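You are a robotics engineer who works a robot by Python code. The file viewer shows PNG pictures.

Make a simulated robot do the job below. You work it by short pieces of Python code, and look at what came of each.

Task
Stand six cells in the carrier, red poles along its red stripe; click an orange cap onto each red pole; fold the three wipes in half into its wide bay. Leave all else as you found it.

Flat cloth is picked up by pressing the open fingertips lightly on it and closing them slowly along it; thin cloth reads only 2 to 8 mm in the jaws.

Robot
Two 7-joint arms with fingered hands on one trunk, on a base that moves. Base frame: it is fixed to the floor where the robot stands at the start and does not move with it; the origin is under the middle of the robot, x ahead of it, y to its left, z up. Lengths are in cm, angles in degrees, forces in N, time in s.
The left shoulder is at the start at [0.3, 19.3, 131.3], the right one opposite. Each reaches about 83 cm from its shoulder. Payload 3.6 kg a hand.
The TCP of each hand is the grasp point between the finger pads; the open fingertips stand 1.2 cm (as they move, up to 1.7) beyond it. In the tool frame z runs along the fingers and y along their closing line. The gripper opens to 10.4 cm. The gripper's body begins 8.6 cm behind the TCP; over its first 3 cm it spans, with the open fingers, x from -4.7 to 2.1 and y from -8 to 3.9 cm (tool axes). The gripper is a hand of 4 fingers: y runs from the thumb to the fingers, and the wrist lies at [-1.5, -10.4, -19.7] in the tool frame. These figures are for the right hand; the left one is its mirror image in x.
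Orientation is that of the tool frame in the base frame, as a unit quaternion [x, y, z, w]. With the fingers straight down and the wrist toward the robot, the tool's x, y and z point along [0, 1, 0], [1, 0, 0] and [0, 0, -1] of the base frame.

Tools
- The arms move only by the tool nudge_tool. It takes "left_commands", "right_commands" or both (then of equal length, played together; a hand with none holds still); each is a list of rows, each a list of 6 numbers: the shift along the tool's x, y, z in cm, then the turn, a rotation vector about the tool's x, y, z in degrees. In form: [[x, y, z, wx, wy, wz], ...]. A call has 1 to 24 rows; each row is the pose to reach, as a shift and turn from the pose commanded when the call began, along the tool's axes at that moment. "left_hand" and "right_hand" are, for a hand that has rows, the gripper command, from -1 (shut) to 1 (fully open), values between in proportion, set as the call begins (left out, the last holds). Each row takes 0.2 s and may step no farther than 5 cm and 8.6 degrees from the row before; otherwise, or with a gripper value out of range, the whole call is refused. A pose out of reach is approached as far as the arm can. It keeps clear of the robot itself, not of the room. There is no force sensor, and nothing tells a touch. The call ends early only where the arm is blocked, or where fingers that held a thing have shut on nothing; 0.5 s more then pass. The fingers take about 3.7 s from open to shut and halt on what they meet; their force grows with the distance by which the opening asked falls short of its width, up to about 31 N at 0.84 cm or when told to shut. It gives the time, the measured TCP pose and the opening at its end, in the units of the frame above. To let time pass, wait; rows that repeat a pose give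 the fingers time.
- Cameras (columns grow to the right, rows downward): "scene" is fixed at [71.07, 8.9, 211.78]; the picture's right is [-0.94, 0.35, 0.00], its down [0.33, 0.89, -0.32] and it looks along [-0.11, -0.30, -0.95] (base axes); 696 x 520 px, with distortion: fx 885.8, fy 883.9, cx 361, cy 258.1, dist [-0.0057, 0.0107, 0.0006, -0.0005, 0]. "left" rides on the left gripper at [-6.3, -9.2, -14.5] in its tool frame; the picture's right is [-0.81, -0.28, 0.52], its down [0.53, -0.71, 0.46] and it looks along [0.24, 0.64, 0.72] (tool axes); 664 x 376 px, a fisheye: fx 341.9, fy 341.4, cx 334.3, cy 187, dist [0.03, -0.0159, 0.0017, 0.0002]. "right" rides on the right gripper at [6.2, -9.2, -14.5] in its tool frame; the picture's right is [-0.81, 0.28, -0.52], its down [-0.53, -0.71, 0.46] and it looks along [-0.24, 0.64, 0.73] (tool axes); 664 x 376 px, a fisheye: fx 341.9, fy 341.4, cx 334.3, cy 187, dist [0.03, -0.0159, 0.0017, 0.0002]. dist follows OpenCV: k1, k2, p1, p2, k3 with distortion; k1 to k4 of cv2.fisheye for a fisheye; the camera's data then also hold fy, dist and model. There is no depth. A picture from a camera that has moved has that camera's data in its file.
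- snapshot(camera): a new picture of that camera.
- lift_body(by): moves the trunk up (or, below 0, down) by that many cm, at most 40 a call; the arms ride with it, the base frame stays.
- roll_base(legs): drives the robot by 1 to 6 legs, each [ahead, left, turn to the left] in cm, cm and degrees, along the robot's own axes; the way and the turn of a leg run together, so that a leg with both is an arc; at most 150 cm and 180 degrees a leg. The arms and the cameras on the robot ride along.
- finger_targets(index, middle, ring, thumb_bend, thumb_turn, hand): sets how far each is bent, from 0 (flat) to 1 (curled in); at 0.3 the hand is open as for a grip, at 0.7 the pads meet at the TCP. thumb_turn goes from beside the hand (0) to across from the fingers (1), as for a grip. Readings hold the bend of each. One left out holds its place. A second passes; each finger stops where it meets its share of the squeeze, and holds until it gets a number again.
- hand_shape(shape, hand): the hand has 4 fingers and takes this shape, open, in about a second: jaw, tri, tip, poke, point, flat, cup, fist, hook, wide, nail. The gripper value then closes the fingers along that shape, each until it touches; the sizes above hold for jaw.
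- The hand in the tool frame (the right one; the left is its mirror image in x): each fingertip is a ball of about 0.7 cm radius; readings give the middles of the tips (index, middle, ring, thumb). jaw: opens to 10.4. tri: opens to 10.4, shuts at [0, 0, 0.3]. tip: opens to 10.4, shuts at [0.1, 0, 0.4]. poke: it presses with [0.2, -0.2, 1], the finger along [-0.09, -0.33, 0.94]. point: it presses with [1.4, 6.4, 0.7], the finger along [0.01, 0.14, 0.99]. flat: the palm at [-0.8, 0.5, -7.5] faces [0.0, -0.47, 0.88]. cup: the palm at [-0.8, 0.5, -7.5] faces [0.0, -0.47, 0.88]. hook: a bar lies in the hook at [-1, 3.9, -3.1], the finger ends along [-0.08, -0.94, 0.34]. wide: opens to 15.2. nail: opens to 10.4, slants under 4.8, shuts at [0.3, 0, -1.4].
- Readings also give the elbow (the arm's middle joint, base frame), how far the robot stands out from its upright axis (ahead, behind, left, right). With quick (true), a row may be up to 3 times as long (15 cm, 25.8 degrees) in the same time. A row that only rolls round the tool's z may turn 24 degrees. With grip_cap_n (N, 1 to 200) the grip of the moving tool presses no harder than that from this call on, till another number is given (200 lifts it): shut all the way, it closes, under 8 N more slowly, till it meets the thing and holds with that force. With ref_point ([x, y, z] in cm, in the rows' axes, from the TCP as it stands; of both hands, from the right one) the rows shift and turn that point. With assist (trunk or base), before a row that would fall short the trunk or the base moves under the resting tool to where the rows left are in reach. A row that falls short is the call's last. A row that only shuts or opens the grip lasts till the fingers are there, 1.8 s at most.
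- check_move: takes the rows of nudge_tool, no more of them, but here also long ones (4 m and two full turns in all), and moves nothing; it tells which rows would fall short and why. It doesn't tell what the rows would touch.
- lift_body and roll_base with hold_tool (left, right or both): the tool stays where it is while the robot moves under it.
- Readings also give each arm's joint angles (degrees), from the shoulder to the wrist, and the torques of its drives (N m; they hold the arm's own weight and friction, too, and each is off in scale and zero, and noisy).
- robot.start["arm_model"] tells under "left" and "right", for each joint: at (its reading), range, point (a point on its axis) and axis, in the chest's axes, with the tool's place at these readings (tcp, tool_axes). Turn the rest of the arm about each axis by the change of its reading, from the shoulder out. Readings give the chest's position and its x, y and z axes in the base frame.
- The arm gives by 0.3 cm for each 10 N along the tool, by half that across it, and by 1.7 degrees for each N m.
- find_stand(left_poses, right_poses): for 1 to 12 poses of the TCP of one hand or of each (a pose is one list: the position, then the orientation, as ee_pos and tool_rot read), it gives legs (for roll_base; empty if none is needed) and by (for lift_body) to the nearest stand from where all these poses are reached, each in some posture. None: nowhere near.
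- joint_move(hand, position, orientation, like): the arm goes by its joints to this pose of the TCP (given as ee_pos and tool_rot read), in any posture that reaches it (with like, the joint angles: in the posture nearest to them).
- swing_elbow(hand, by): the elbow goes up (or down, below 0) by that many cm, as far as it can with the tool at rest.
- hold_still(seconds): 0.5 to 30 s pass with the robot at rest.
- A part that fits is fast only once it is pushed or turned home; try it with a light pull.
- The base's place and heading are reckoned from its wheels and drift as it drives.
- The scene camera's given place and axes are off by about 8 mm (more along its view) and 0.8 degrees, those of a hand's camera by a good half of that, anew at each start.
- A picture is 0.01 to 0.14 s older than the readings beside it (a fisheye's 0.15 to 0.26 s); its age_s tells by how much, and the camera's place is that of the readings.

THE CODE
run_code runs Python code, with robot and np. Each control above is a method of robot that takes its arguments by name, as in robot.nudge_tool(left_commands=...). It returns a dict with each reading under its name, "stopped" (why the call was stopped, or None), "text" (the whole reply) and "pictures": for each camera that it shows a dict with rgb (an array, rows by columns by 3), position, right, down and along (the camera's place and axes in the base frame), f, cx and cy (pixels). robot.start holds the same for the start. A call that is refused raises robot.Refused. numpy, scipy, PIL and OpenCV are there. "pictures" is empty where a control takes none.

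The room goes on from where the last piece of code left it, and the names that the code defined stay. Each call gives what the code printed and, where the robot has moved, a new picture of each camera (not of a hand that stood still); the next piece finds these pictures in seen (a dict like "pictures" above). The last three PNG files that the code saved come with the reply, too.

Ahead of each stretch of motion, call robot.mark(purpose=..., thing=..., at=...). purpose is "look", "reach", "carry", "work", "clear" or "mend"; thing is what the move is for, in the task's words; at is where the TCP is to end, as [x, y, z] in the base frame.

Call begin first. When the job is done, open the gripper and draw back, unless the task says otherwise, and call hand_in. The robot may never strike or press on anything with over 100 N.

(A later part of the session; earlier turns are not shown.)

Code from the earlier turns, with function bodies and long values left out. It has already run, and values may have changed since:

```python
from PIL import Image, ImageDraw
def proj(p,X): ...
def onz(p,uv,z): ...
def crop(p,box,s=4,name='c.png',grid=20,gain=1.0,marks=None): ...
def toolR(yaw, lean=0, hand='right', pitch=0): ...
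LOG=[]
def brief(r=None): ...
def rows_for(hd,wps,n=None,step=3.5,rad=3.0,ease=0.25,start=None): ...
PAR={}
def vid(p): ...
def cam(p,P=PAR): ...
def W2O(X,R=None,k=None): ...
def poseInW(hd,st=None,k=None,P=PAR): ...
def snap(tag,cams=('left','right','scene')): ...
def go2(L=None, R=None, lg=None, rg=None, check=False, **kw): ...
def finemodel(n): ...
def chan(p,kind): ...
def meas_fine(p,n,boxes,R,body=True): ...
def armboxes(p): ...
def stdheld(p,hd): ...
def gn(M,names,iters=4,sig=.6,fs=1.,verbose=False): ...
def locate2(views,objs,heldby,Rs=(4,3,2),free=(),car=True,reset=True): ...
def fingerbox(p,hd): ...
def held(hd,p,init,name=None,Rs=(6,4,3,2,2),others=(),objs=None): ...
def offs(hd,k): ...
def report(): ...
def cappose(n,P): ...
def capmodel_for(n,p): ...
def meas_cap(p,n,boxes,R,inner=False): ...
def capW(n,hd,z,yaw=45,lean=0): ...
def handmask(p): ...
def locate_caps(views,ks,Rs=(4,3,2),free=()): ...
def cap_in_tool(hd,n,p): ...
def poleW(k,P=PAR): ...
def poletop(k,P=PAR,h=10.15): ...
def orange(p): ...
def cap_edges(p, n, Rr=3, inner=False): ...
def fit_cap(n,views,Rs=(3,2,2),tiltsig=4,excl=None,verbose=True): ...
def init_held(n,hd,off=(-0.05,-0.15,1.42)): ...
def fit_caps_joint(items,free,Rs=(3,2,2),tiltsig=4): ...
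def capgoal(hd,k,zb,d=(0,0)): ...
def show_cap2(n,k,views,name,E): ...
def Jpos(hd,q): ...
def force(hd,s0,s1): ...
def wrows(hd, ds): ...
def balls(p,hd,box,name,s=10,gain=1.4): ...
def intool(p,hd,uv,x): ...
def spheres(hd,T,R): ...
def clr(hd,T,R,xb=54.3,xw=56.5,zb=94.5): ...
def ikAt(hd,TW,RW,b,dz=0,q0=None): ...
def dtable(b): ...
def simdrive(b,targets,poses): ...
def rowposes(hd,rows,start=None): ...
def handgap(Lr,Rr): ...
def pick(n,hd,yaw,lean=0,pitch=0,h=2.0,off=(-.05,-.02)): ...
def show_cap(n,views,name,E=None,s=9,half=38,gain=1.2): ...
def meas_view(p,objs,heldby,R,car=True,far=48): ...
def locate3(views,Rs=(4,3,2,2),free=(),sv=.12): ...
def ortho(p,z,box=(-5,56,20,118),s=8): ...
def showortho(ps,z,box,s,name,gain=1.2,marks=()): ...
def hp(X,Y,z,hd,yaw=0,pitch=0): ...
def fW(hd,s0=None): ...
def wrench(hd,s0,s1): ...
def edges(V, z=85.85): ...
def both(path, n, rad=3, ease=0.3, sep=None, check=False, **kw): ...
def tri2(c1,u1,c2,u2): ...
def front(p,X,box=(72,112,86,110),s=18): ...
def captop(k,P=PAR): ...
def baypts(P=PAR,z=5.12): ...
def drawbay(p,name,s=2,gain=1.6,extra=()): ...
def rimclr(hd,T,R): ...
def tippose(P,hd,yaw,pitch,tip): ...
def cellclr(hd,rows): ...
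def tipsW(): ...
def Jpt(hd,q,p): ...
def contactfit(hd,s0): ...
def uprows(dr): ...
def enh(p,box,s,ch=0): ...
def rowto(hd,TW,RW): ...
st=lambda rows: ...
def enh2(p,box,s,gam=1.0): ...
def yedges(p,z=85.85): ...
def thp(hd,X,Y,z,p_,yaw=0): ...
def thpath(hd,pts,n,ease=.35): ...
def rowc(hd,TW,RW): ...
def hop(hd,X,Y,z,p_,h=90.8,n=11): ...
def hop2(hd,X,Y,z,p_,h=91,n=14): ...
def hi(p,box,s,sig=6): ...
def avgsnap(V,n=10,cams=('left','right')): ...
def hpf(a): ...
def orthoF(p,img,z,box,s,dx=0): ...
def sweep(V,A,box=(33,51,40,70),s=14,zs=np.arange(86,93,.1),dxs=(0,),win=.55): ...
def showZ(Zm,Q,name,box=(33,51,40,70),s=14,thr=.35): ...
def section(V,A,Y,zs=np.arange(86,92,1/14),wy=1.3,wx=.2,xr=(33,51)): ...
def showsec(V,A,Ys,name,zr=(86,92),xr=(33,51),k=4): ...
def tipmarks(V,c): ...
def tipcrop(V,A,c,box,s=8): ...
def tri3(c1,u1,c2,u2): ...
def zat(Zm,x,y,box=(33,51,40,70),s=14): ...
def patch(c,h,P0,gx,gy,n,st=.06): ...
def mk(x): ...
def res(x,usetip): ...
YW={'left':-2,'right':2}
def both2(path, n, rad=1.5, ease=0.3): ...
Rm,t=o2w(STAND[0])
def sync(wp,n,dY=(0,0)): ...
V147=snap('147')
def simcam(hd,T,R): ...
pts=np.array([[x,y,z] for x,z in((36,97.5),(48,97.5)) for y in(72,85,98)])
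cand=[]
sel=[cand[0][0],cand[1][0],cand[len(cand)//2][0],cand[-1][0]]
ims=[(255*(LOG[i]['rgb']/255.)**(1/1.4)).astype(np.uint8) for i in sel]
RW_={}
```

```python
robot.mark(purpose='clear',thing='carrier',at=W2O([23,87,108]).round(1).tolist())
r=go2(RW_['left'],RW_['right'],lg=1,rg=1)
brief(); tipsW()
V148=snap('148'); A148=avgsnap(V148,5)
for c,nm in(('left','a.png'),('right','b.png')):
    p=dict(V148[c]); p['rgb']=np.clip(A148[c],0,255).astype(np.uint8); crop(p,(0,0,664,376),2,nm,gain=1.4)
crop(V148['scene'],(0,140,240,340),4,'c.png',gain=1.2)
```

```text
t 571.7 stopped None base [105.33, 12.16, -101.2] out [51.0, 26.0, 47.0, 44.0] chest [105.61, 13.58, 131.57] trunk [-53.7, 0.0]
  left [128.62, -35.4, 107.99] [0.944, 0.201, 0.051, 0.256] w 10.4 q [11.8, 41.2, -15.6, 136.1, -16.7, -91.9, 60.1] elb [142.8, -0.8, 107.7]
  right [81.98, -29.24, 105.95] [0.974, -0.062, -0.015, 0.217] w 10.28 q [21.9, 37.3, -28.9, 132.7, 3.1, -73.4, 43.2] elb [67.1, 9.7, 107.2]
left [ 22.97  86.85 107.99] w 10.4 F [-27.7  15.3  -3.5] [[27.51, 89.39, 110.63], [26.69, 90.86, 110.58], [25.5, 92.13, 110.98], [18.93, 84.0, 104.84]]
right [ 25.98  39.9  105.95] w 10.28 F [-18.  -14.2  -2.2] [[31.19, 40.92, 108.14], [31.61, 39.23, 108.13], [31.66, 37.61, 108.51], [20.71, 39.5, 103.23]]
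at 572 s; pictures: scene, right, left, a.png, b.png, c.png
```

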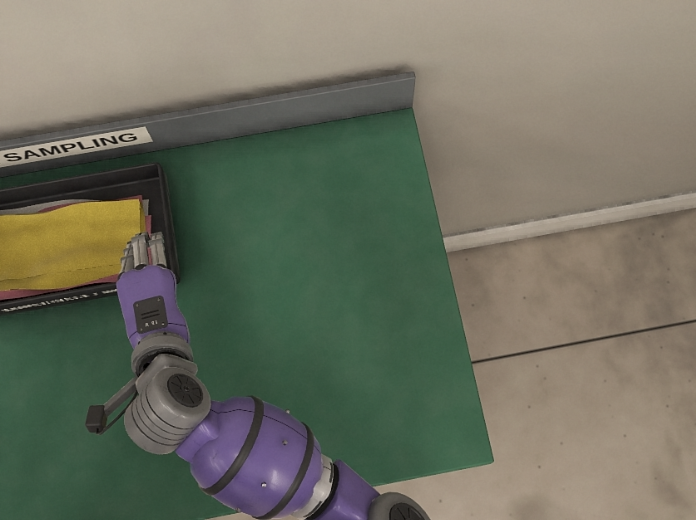

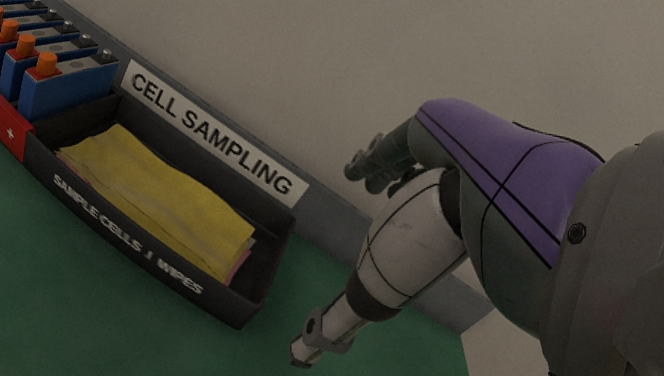

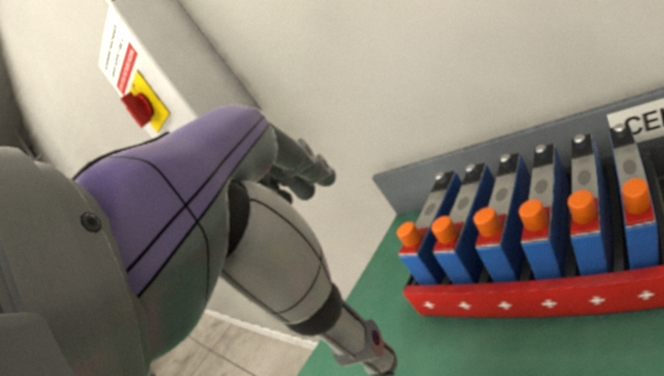

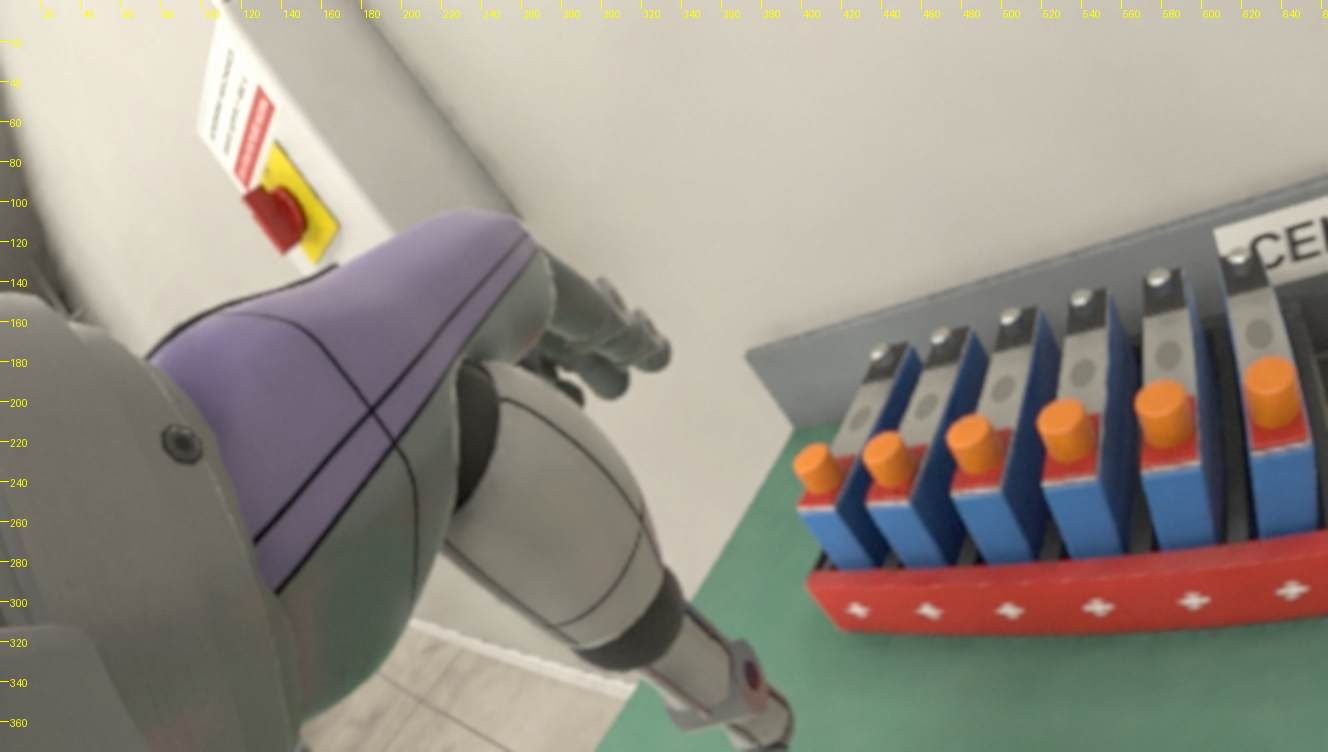

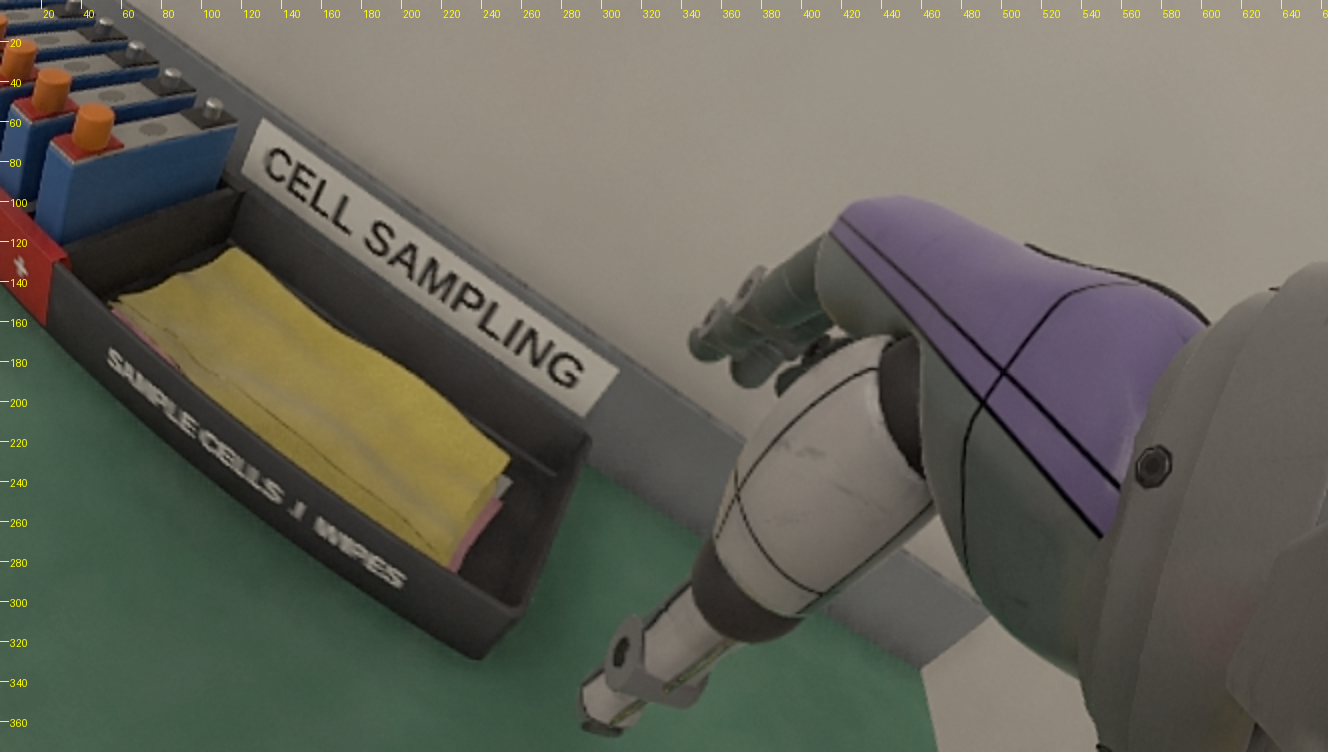

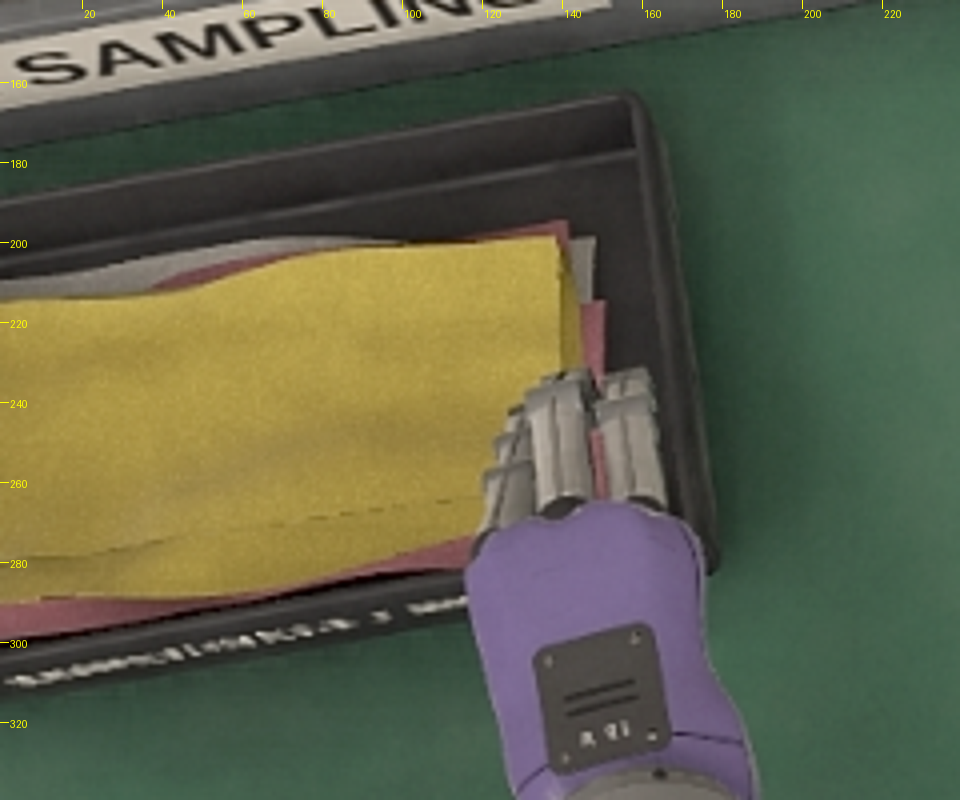

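```python
cl,cr,cs=cam(V148['left']),cam(V148['right']),cam(V148['scene'])
p=dict(V148['left']); p['rgb']=np.clip(A148['left'],0,255).astype(np.uint8); crop(p,(385,150,664,330),4.5,'a.png',gain=1.2)
for uv in((637,184.5),(581,196.5),(531,205.5),(485,213.5),(443,221.5),(406,227)): print('cap top',onz(cl,np.array(uv,float),97.5).round(1))
print('cap 1 by two cameras',tri3(cl,(637,184.5),cr,(47.5,55.5)))
for nm,uv in(('pink top',(141,194)),('pink bottom',(150.5,214)),('white',(148,198.5))): print(nm,onz(cs,np.array(uv,float),86.9).round(1))
```

```text
cap top [37.1 72.4 97.5]
cap top [37.3 77.2 97.5]
cap top [37.5 81.8 97.5]
cap top [37.7 86.4 97.5]
cap top [37.6 91.1 97.5]
cap top [37.8 95.9 97.5]
cap 1 by two cameras (array([37.11, 72.39, 97.53]), np.float64(0.0020049145728014777))
pink top [47.5 42.7 86.9]
pink bottom [44.  41.7 86.9]
white [46.6 41.8 86.9]
at 572 s; pictures: a.png
```

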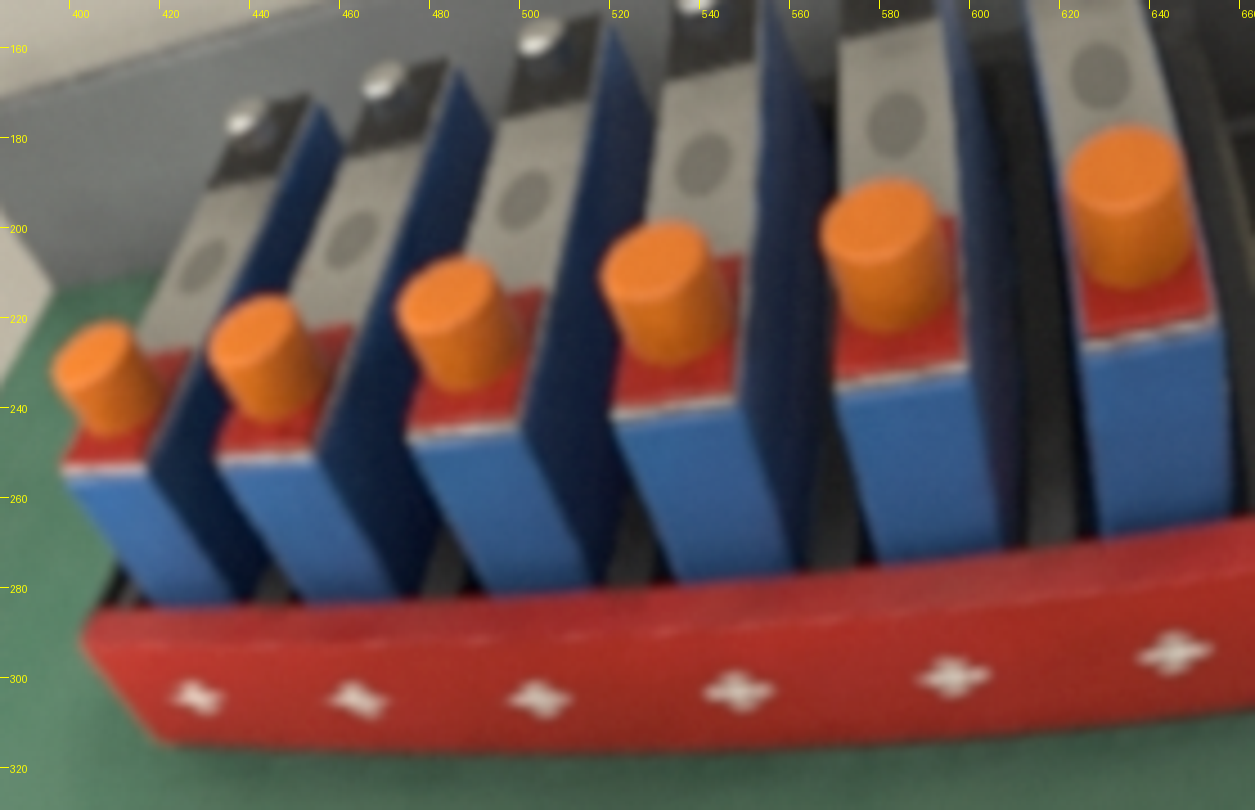

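Request:
hand_in()

```text
Handed in.
```

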